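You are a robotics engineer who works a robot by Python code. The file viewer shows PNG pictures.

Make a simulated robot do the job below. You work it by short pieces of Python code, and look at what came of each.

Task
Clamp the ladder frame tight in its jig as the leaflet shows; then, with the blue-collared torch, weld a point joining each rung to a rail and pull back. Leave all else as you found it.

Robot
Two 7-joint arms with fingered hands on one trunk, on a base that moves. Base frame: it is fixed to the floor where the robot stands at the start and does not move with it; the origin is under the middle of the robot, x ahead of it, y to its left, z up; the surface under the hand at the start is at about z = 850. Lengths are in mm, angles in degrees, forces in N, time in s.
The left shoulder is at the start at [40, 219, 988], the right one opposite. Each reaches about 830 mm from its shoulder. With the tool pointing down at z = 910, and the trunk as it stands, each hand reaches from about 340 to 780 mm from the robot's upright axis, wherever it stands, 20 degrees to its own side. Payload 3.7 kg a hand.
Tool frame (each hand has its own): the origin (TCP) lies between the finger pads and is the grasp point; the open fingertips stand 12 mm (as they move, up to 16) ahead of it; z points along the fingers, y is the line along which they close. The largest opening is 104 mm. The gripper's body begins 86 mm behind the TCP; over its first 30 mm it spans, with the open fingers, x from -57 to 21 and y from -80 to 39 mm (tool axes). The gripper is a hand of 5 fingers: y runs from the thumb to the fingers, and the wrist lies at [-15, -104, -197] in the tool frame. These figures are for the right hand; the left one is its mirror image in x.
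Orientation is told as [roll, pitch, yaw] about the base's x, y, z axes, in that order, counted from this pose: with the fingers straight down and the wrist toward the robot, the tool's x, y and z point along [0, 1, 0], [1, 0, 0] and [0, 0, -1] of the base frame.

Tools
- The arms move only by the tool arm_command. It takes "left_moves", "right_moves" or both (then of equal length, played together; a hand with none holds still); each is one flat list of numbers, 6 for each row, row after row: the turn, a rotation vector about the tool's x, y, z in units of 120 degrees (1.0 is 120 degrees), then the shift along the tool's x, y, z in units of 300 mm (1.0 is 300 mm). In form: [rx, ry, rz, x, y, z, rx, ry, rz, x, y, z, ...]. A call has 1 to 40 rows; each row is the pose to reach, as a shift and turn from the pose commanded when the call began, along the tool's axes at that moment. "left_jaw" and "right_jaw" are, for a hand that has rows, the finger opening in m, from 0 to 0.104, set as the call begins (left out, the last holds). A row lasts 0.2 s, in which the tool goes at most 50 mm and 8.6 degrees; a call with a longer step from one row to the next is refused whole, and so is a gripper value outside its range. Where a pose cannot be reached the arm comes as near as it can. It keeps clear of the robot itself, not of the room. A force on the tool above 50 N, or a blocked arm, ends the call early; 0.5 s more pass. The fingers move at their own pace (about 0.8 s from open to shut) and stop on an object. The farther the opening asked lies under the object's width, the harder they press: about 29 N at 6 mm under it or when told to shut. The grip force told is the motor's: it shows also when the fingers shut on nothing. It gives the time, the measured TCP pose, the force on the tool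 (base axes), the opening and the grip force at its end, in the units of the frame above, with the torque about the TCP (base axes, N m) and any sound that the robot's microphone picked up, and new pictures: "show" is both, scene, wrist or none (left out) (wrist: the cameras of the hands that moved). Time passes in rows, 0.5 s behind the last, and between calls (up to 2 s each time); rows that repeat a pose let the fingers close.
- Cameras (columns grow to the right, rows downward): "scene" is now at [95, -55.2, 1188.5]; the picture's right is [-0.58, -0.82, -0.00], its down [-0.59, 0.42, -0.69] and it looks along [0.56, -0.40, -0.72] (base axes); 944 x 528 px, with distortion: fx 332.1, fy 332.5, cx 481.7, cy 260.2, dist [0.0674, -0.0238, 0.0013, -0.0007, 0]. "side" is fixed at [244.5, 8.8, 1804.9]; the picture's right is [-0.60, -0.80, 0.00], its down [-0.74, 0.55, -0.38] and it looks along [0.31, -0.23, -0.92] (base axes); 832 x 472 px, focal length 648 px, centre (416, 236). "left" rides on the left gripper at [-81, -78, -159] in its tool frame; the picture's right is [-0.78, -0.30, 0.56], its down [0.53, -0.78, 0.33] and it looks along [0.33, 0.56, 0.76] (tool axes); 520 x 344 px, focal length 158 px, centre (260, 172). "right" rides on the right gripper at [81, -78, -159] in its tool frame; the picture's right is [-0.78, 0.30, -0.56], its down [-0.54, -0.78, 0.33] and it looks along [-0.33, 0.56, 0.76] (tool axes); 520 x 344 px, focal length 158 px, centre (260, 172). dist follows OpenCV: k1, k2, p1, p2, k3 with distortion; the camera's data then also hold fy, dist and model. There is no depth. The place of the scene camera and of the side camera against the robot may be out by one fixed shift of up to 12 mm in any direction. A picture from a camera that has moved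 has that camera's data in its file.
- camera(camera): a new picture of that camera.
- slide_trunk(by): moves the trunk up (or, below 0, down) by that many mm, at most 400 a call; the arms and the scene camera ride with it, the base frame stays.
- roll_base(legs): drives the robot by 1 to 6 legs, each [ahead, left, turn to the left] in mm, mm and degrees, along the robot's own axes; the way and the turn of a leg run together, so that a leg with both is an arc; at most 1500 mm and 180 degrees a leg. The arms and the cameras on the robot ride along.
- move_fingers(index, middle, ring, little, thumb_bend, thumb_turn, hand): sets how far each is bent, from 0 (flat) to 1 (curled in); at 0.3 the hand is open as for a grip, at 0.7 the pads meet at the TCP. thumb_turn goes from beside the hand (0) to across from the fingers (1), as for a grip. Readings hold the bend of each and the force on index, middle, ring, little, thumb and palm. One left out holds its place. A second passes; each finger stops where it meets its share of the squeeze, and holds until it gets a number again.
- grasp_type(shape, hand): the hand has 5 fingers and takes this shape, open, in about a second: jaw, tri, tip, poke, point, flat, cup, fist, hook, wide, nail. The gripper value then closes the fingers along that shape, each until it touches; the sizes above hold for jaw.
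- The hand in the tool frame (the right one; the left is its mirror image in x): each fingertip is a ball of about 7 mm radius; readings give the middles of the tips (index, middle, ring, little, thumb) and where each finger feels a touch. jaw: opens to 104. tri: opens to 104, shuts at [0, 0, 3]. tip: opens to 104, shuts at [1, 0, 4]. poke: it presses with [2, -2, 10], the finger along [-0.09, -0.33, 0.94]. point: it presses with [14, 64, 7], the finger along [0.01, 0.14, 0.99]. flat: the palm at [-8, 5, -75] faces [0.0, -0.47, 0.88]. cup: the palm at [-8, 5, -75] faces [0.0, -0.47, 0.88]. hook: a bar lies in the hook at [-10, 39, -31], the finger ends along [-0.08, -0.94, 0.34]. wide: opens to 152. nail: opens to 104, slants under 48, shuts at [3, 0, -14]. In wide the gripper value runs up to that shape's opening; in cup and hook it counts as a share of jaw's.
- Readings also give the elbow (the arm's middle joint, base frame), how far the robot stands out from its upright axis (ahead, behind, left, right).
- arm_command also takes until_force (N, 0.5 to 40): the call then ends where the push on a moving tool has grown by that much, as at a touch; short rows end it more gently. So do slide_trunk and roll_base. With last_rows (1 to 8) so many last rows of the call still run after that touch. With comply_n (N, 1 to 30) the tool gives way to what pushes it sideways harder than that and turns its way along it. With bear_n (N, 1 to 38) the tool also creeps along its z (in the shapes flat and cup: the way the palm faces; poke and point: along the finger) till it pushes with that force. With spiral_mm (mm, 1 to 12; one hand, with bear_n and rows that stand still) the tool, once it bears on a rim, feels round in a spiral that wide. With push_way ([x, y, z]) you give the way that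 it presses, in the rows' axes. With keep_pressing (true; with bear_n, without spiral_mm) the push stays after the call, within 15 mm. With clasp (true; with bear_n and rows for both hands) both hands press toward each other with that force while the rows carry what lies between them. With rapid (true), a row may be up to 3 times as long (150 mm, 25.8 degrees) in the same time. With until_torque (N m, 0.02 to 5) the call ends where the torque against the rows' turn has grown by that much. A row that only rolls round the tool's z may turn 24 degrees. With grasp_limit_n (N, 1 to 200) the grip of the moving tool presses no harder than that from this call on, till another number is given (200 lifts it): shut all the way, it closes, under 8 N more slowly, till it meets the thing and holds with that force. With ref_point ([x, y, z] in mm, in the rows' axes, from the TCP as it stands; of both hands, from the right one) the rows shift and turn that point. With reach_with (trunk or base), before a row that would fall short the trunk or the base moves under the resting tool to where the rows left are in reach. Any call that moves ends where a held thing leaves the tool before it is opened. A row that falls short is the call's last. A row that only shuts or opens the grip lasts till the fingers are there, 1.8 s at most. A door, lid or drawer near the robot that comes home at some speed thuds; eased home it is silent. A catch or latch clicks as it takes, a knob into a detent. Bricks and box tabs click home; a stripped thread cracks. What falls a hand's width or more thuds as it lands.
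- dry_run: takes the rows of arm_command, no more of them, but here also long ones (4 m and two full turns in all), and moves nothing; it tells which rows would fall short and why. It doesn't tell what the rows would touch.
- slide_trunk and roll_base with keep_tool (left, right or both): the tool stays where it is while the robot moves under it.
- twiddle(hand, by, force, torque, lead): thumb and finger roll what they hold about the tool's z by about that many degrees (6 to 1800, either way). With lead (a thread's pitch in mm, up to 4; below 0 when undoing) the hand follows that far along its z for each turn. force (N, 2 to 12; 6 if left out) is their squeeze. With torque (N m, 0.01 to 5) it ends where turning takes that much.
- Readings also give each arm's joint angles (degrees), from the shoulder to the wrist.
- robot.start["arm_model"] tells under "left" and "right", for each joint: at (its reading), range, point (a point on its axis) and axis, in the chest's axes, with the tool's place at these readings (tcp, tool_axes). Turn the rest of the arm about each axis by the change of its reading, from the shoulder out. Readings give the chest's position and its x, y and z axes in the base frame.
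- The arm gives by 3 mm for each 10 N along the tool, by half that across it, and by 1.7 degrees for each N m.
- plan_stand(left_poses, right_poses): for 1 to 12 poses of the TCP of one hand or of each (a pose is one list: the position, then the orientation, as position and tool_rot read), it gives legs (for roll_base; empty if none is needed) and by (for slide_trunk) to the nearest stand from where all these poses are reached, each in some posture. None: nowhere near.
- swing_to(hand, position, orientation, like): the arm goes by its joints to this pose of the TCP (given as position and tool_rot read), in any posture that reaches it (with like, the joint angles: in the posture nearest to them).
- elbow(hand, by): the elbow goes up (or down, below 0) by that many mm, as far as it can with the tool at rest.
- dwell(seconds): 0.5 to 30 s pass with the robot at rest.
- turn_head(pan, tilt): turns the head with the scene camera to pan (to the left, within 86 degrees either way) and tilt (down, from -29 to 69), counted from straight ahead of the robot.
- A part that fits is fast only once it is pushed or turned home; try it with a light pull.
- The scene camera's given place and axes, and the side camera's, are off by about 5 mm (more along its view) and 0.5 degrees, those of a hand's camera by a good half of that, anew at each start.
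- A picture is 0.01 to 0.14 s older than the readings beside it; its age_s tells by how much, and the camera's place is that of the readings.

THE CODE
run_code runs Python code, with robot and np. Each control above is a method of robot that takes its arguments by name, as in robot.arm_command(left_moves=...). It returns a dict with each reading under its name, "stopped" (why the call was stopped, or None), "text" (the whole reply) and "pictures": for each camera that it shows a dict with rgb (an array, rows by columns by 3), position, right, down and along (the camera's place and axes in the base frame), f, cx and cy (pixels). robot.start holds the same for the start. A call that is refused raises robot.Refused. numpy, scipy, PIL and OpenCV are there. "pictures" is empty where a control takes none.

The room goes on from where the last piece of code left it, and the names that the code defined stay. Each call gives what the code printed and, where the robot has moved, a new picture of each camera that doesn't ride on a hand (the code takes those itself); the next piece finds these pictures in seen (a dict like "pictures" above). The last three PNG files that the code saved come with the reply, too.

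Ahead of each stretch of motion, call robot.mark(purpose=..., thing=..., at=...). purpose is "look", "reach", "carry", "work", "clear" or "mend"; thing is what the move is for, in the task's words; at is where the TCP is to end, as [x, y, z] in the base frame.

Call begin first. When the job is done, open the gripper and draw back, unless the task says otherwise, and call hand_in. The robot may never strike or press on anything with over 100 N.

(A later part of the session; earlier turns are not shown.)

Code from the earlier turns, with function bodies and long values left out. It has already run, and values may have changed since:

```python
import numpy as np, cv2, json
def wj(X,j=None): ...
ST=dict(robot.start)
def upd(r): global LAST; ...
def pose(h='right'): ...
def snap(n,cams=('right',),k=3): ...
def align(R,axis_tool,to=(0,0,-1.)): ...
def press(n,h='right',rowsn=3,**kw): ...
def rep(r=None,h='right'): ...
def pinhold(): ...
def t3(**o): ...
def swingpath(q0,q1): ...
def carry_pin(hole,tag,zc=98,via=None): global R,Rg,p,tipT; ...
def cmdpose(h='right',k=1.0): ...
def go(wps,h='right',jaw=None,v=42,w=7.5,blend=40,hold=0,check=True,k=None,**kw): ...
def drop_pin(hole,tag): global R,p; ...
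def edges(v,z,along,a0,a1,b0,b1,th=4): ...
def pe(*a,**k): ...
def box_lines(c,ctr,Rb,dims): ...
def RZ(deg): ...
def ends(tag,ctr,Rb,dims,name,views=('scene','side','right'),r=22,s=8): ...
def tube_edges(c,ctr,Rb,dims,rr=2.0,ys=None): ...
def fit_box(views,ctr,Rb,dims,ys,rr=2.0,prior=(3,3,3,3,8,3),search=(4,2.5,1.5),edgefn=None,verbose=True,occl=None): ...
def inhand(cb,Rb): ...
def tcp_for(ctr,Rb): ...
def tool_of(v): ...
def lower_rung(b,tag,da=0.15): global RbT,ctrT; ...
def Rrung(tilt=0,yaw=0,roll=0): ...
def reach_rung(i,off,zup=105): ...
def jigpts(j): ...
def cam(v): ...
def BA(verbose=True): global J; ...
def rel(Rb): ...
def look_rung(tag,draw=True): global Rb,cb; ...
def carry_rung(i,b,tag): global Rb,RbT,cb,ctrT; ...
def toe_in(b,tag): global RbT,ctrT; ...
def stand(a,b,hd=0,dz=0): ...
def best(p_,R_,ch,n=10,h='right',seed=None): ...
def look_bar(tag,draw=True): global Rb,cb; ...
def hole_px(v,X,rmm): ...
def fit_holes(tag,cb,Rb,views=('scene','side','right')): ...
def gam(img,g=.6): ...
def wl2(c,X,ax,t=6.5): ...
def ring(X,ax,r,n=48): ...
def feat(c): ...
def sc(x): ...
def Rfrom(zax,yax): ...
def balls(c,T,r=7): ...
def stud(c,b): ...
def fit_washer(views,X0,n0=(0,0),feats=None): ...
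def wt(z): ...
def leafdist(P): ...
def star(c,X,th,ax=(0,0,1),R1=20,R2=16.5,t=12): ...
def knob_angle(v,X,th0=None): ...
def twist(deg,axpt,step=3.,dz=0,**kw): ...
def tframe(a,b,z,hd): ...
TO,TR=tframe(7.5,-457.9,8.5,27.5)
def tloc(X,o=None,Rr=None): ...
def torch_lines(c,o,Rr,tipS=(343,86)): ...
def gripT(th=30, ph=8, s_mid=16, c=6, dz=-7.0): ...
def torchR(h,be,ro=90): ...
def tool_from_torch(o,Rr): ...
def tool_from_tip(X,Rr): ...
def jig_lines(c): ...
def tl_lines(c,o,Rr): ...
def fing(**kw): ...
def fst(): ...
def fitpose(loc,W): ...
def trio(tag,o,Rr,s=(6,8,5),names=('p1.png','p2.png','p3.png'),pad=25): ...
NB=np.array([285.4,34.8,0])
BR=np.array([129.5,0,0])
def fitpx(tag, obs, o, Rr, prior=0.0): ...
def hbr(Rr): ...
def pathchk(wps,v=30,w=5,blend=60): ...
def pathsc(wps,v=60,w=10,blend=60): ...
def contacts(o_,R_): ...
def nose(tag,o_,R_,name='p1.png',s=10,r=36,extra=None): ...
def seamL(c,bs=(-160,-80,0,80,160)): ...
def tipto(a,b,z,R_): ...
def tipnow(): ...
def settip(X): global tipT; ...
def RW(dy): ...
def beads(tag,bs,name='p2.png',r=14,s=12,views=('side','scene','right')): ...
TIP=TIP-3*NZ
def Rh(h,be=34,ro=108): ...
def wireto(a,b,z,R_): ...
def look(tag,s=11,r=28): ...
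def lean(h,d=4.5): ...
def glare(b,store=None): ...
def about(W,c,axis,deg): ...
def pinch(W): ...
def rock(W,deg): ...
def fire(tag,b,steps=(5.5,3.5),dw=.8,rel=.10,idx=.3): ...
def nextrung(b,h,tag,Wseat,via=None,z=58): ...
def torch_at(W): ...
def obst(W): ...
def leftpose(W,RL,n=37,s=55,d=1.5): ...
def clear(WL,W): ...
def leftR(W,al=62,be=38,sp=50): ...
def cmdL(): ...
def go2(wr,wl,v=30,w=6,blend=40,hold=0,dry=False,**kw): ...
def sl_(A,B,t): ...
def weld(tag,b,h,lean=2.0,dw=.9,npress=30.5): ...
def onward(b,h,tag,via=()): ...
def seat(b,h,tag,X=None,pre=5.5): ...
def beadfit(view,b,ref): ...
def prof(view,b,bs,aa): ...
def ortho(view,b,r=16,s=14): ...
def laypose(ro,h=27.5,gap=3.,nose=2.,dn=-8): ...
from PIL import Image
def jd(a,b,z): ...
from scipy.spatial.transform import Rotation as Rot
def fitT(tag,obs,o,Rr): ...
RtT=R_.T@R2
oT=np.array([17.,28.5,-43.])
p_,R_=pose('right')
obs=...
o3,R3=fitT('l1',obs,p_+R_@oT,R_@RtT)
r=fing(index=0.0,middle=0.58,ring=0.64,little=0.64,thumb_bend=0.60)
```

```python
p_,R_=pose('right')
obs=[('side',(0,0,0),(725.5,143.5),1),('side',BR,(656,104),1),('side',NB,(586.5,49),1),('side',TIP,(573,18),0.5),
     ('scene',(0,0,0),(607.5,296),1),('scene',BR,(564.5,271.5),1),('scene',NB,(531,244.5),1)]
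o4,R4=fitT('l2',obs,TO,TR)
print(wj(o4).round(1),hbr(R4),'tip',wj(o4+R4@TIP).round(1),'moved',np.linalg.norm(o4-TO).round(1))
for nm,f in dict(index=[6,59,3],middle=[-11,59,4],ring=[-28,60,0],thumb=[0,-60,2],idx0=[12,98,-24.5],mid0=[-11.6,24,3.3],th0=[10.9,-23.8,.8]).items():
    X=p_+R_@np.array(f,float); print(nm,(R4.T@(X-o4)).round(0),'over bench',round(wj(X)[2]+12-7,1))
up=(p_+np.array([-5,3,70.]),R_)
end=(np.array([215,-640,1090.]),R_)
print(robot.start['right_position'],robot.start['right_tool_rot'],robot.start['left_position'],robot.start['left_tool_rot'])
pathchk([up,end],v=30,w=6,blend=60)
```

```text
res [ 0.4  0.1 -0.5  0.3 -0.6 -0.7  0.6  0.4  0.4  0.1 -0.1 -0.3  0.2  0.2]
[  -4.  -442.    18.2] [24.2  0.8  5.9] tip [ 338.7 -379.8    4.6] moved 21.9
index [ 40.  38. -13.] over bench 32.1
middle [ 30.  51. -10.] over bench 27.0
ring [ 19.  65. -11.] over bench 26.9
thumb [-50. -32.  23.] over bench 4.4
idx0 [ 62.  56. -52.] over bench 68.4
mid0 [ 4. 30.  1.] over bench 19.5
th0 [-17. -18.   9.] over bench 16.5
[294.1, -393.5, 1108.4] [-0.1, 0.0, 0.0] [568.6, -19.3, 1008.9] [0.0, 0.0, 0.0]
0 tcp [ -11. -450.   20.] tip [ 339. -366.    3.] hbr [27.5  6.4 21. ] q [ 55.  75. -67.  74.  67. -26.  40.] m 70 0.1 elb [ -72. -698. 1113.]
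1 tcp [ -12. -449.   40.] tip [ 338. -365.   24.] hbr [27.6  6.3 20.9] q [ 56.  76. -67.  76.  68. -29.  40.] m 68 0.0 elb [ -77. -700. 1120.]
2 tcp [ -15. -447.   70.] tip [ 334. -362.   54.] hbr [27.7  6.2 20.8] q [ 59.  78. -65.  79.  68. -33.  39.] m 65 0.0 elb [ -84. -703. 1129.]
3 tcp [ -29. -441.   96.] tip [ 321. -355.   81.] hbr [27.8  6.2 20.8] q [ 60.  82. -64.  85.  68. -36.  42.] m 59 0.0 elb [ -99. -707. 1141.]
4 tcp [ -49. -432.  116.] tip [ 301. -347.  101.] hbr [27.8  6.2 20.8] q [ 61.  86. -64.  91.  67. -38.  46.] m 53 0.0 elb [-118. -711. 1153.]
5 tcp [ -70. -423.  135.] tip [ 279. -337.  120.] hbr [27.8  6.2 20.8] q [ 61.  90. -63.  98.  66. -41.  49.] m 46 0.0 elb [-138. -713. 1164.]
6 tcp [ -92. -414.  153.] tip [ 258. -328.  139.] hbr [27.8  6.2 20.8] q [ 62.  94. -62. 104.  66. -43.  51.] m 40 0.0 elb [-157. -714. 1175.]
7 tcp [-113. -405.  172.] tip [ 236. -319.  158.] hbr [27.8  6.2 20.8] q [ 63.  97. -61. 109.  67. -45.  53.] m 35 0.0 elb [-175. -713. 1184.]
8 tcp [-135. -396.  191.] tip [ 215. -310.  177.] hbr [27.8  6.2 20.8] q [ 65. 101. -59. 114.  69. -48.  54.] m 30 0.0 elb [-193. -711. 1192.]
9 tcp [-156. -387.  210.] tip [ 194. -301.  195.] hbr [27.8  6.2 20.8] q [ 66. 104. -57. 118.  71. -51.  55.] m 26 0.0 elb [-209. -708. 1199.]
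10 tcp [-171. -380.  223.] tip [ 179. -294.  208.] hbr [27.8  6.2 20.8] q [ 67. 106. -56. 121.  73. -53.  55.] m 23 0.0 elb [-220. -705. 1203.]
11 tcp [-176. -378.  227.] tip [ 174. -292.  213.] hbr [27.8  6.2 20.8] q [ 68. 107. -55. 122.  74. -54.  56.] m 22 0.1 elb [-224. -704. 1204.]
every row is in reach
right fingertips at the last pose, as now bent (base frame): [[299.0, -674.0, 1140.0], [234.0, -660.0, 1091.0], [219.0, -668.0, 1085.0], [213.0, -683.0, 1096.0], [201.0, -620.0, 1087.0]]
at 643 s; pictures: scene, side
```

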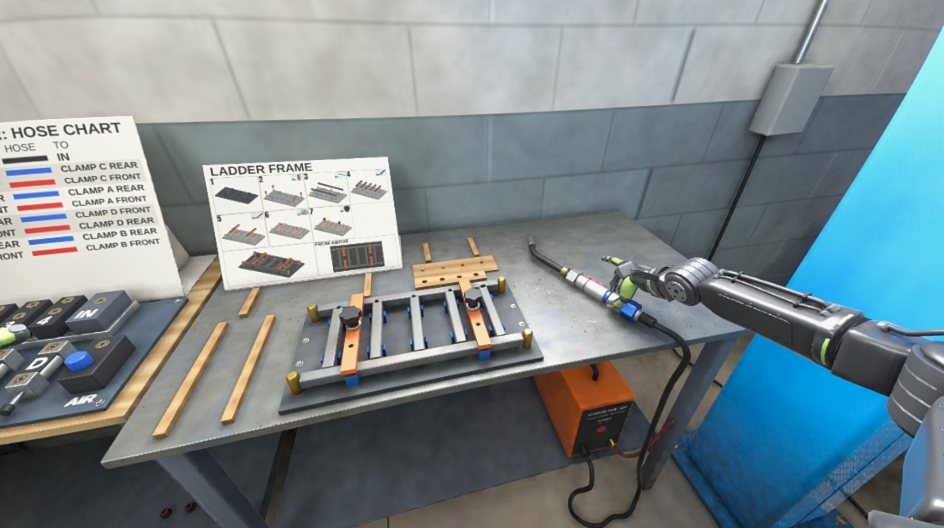

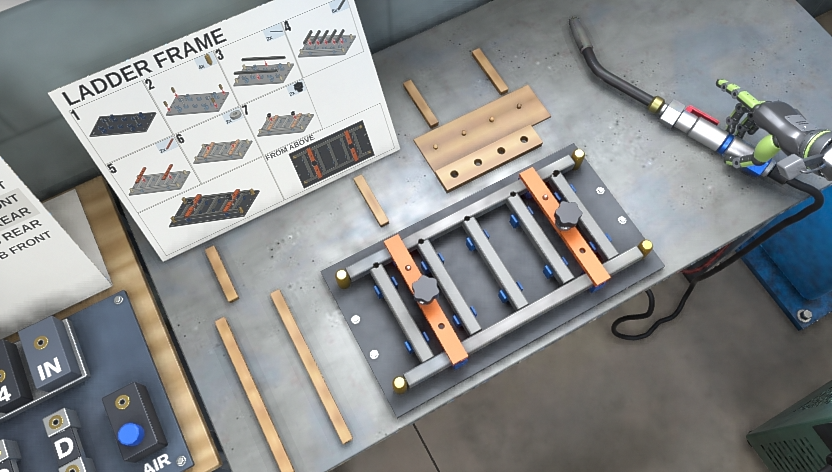

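```python
end=(np.array([270,-660,1080.]),R_)
robot.mark(purpose='clear',thing='blue-collared torch',at=[float(x) for x in end[0]])
r=fing(index=0.0,middle=0.35,ring=0.35,little=0.35,thumb_bend=0.38)
print(r.get('heard'))
ff=np.array(ST['right_finger forces'],float)
print(ff,ST['right_force'])
if ff.max()<1.5:
    r=go([up,end],v=30,w=6,blend=60,k=0)
    print(r.get('heard') if isinstance(r,dict) else None)
    r=upd(robot.grasp_type(shape='jaw',hand='left')); print(r['left_finger_gap'],r['right_finger_gap'],r.get('heard'))
snap('fin',('side','scene','right','left'))
trio('fin',TO,TR,s=(5,7,3))
```

```text
t 645.1 | jig [  -6.3 -449.4   14.7] rot [ 14.4 -13.2 -18. ] F [-0.3, 0.6, -0.3] T [0.0, 0.0, -0.02] gap 134.8 grip 0.1 ff [0.0, 0.0, 0.0, 0.0, 0.0, 0.0]  
     {'right_mean force': [0.02, 0.14, 0.06]}
   bend [0.0, 0.35, 0.35, 0.38, 0.36, 0.96] tips [[12.2, 97.6, -24.5], [-10.5, 53.2, 4.1], [-27.4, 52.0, -0.1], [-41.8, 49.7, -14.9], [4.3, -51.4, 2.8]]
   touch None
None
[0. 0. 0. 0. 0. 0.] [-0.3, 0.6, -0.3]
t 648.3 | jig [-117.  -389.6  217.9] rot [ 14.4 -13.3 -17.7] F [-0.5, -0.5, -0.1] T [-0.06, 0.02, 0.0] gap 134.7 grip 0.1 ff [0.0, 0.0, 0.1, 0.0, 0.1, 0.0]  
None
97.8 134.8 None
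at 650 s; pictures: scene, side, p1.png, p2.png, p3.png
```

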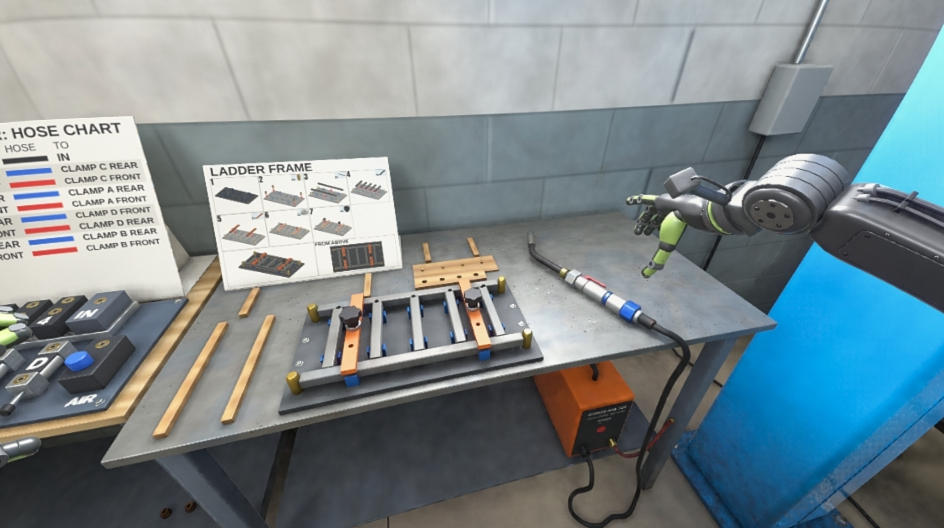

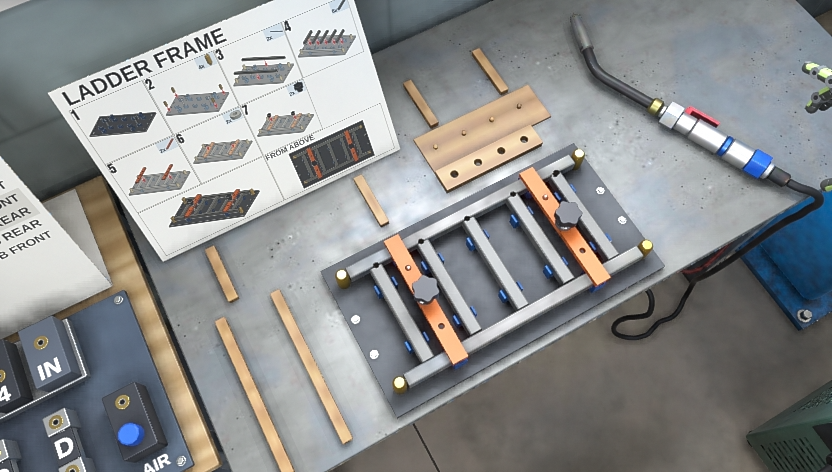

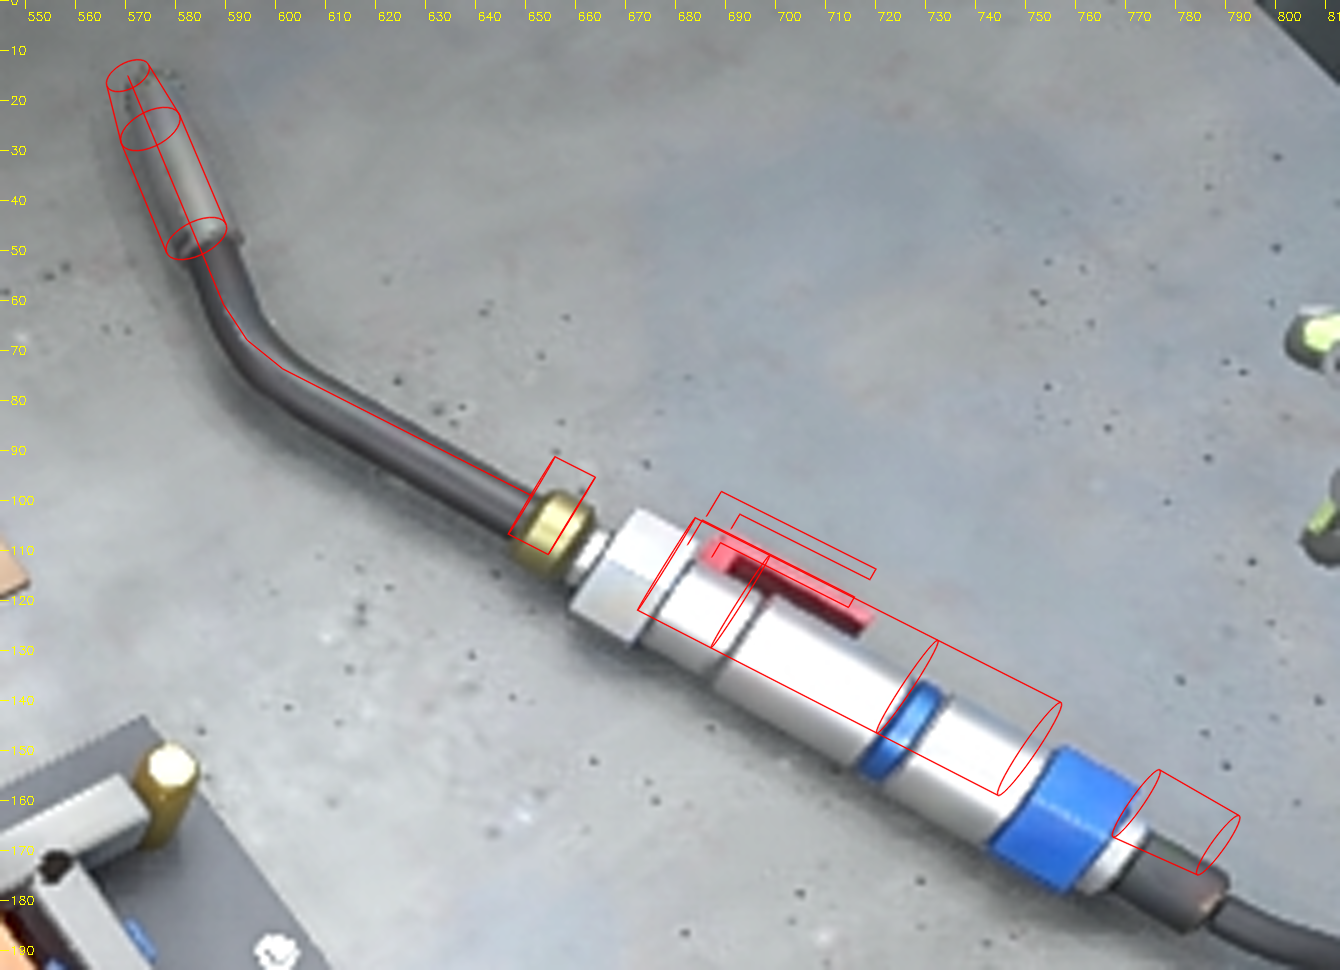

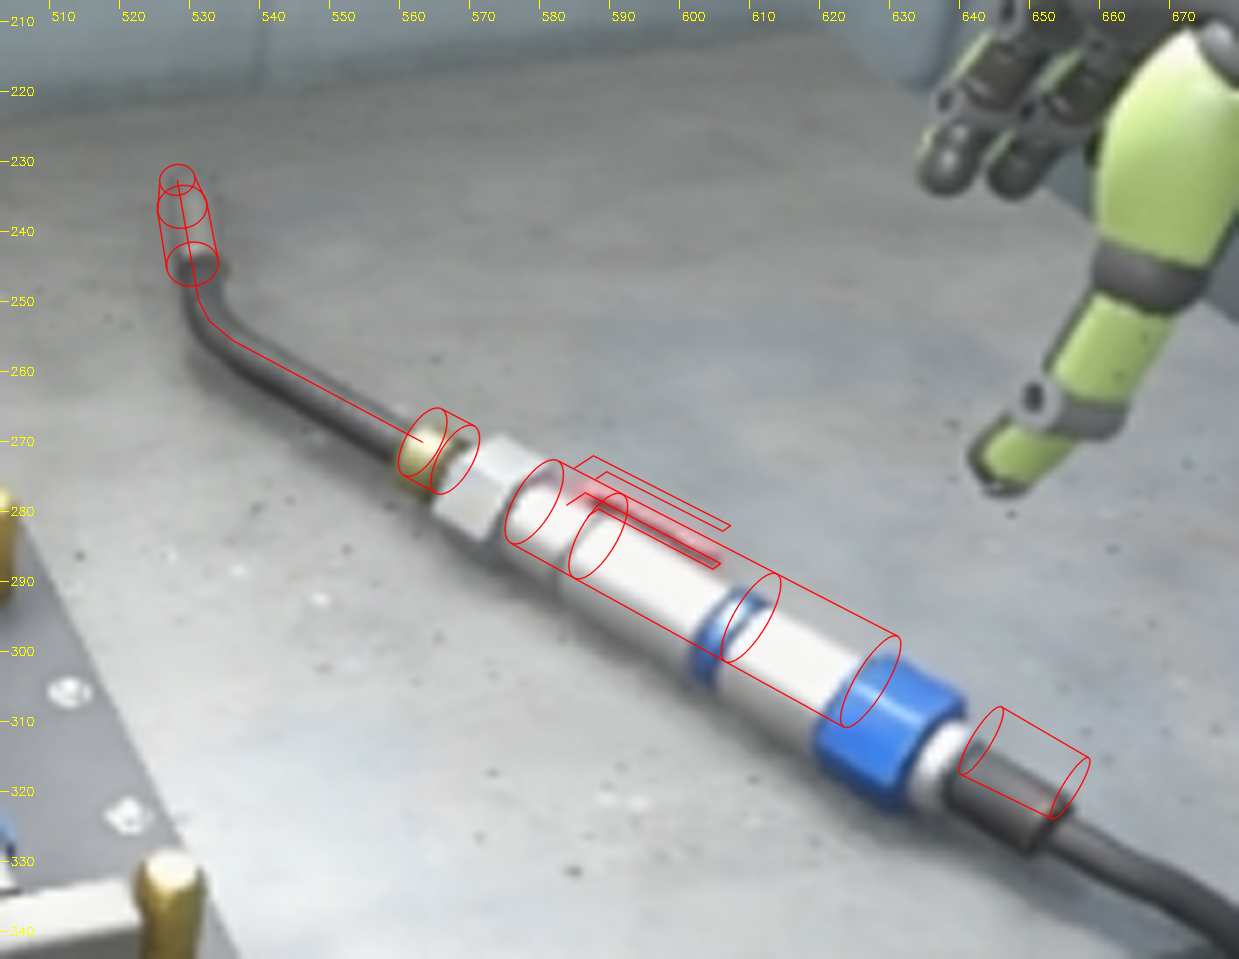

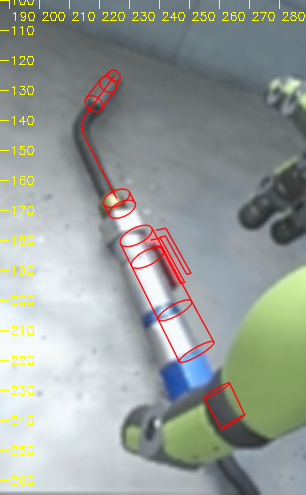

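```python
s0=robot.start['pictures'].get('side')
print(list(robot.start['pictures'].keys()))
C=cam('finside'); s1=C['rgb']
if s0 is not None:
    a=np.asarray(s0['rgb']).astype(np.uint8); b=np.clip(np.asarray(s1),0,255).astype(np.uint8)
    Image.fromarray(np.vstack([a,b])).resize((1664,1888),Image.LANCZOS).save('cmp.png')
Image.fromarray(np.clip(np.asarray(s1),0,255).astype(np.uint8)[120:430,300:680]).resize((1520,1240),Image.LANCZOS).save('jig.png')
obs=[('side',(0,0,0),(725,146),1),('side',BR,(655,106),1),('side',NB,(586.5,48),1),('side',TIP,(574,15),0.5),
     ('scene',(0,0,0),(606.5,298),1),('scene',BR,(563.5,273),1),('scene',NB,(531,244.5),1)]
o5,R5=fitT('fin',obs,TO,TR)
print('ring moved',np.linalg.norm(o5-TO).round(1),'tip moved',np.linalg.norm(o5+R5@TIP-TO-TR@TIP).round(1),'turn',np.degrees(np.linalg.norm(Rot.from_matrix(R5@TR.T).as_rotvec())).round(1))
beads('fin',[-160,-80,0,80,160],views=('side','scene'))
```

```text
['scene', 'right', 'left', 'side']
res [-0.3 -0.  -0.3  0.3 -0.3  0.   0.7  0.3  0.6 -0.1  0.4 -0.4  0.  -0.3]
ring moved 22.7 tip moved 11.0 turn 4.2
at 650 s; pictures: cmp.png, jig.png, p2.png
```

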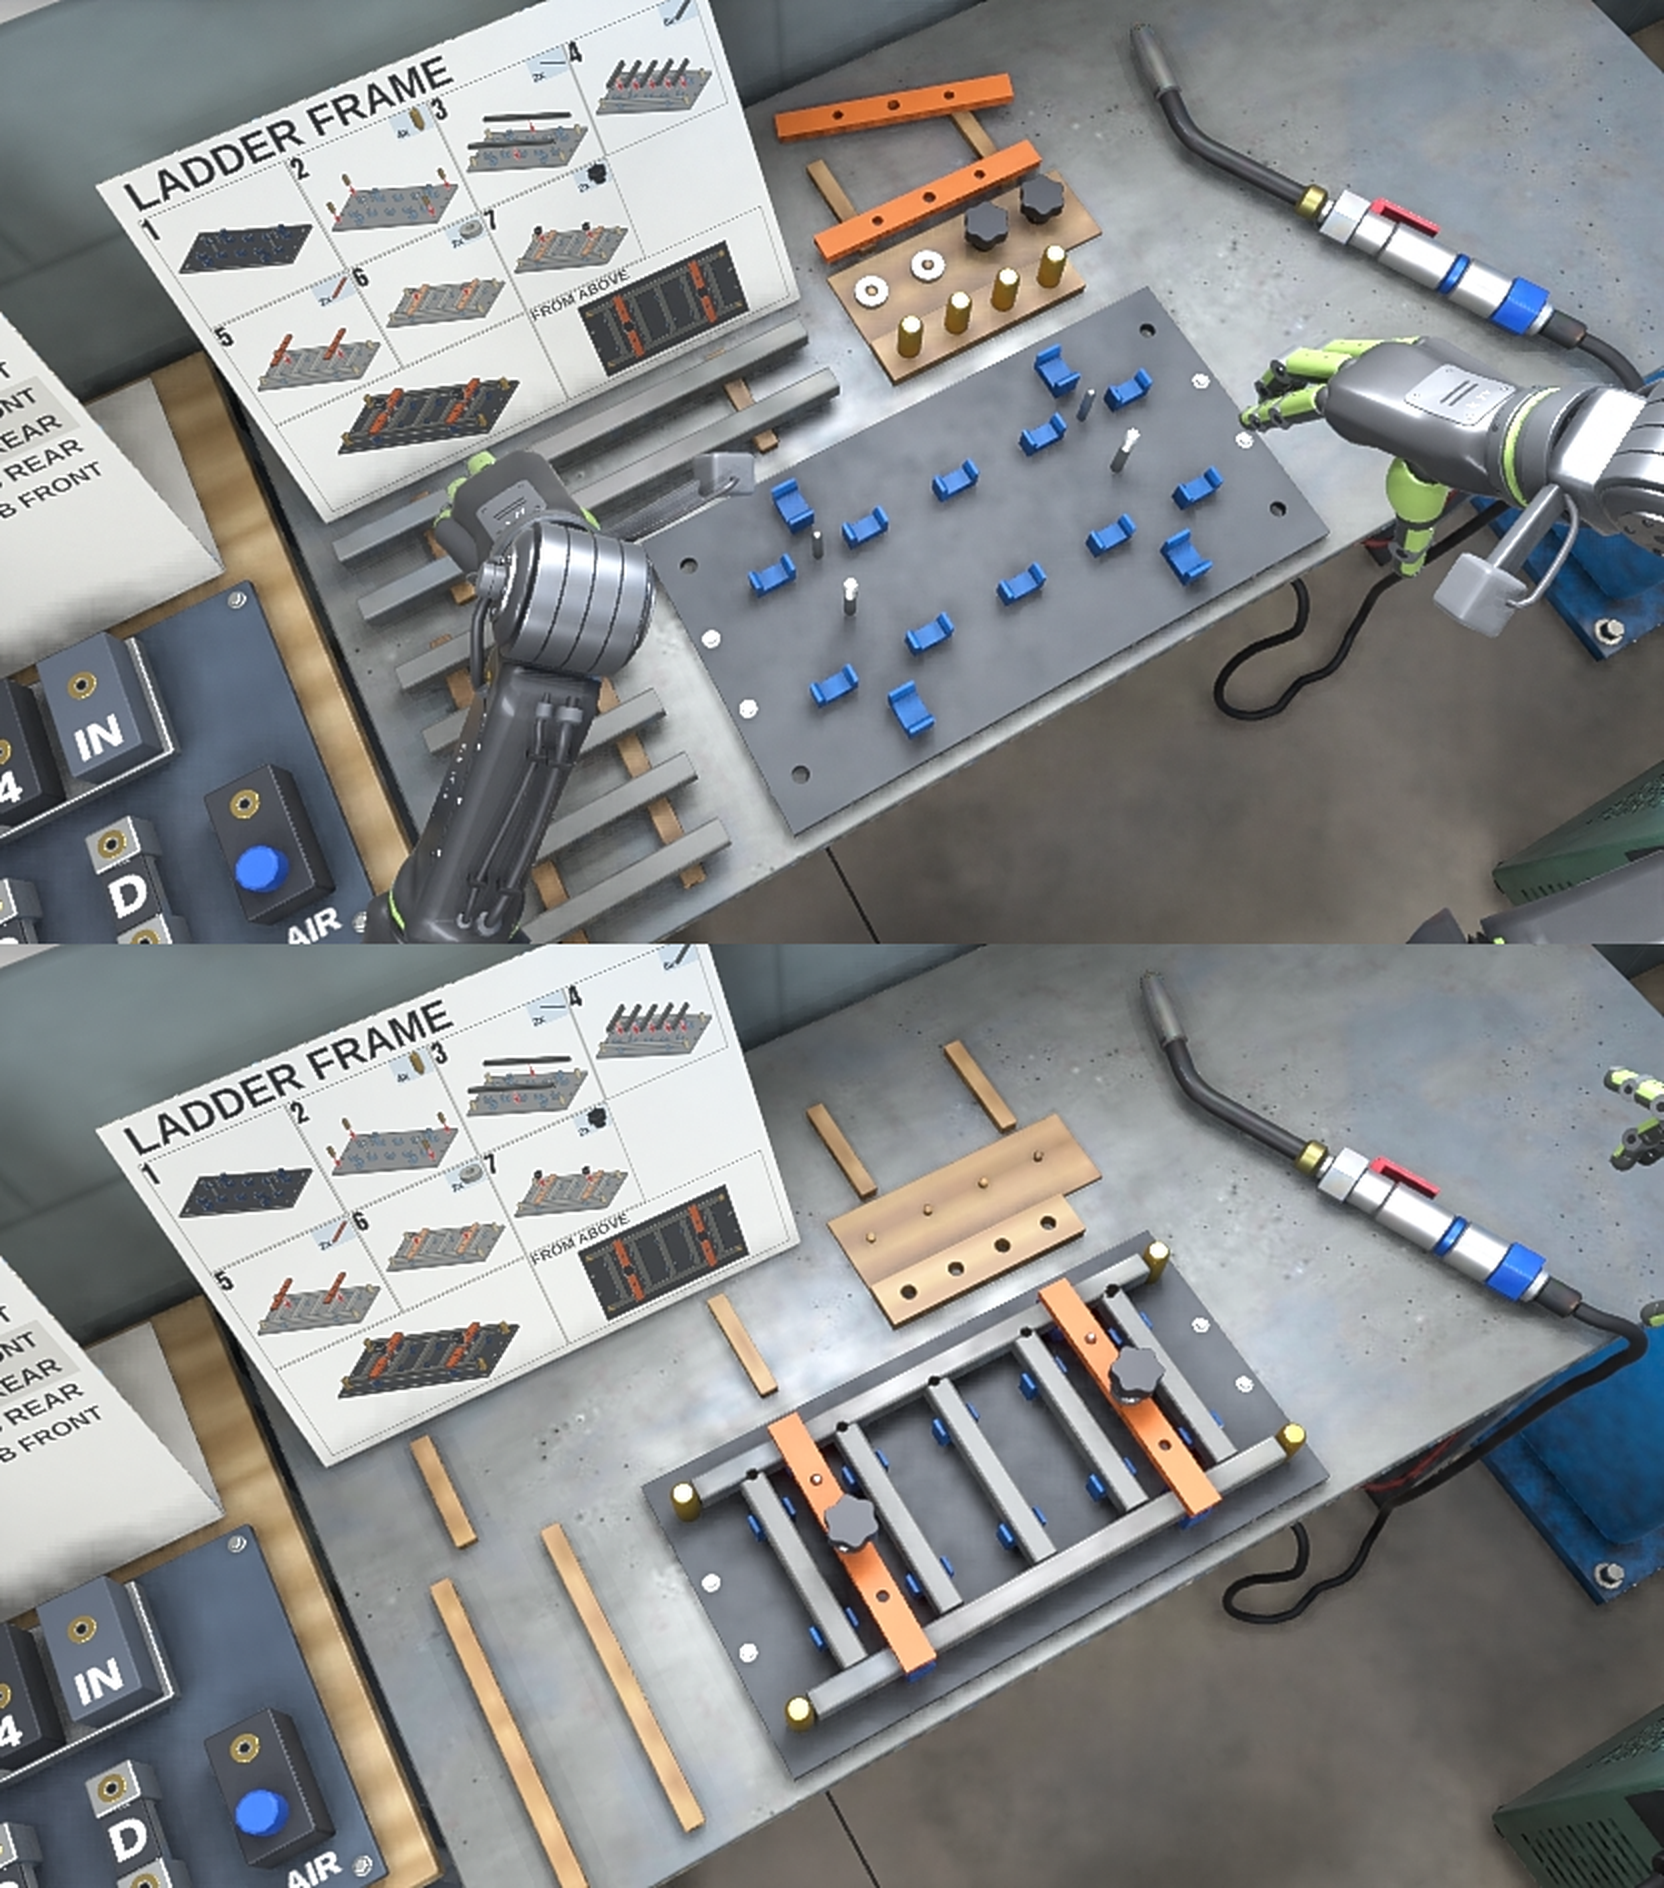

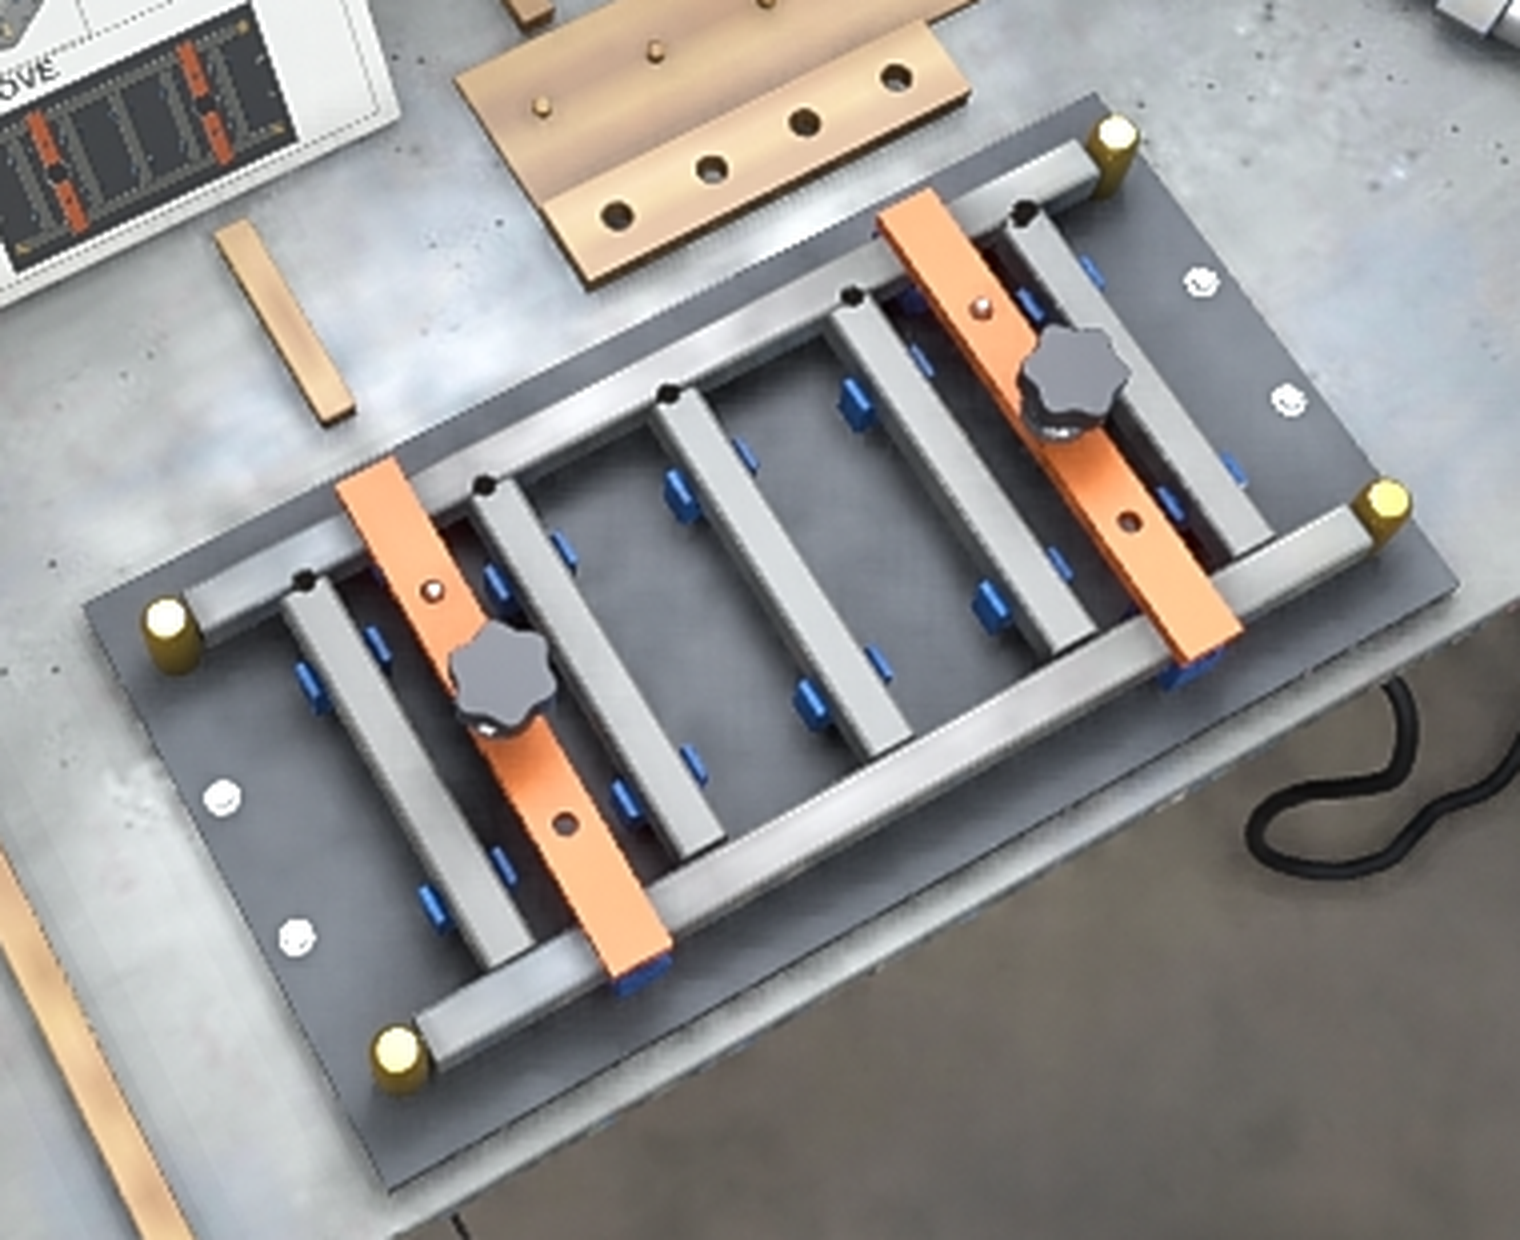

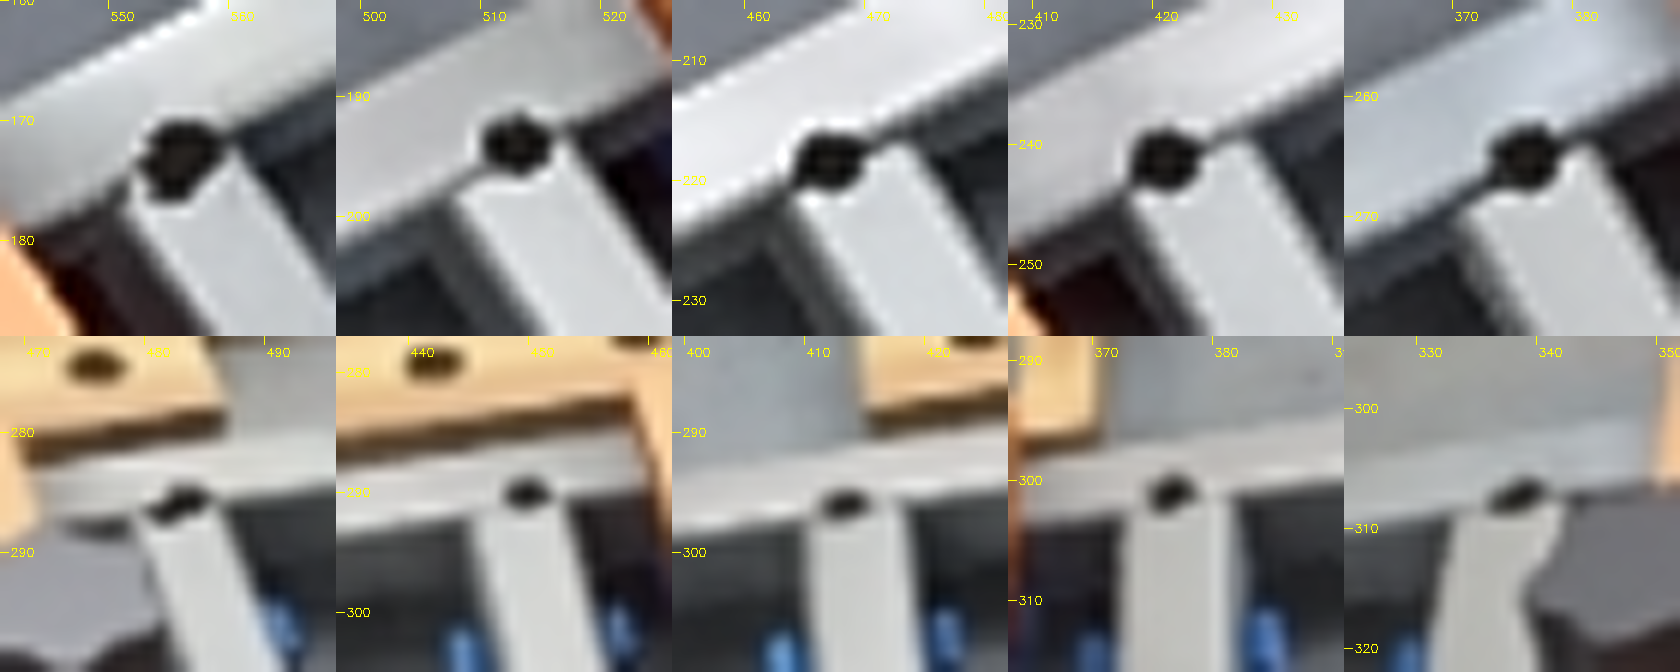

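Request:
hand_in()

```text
Handed in.
```

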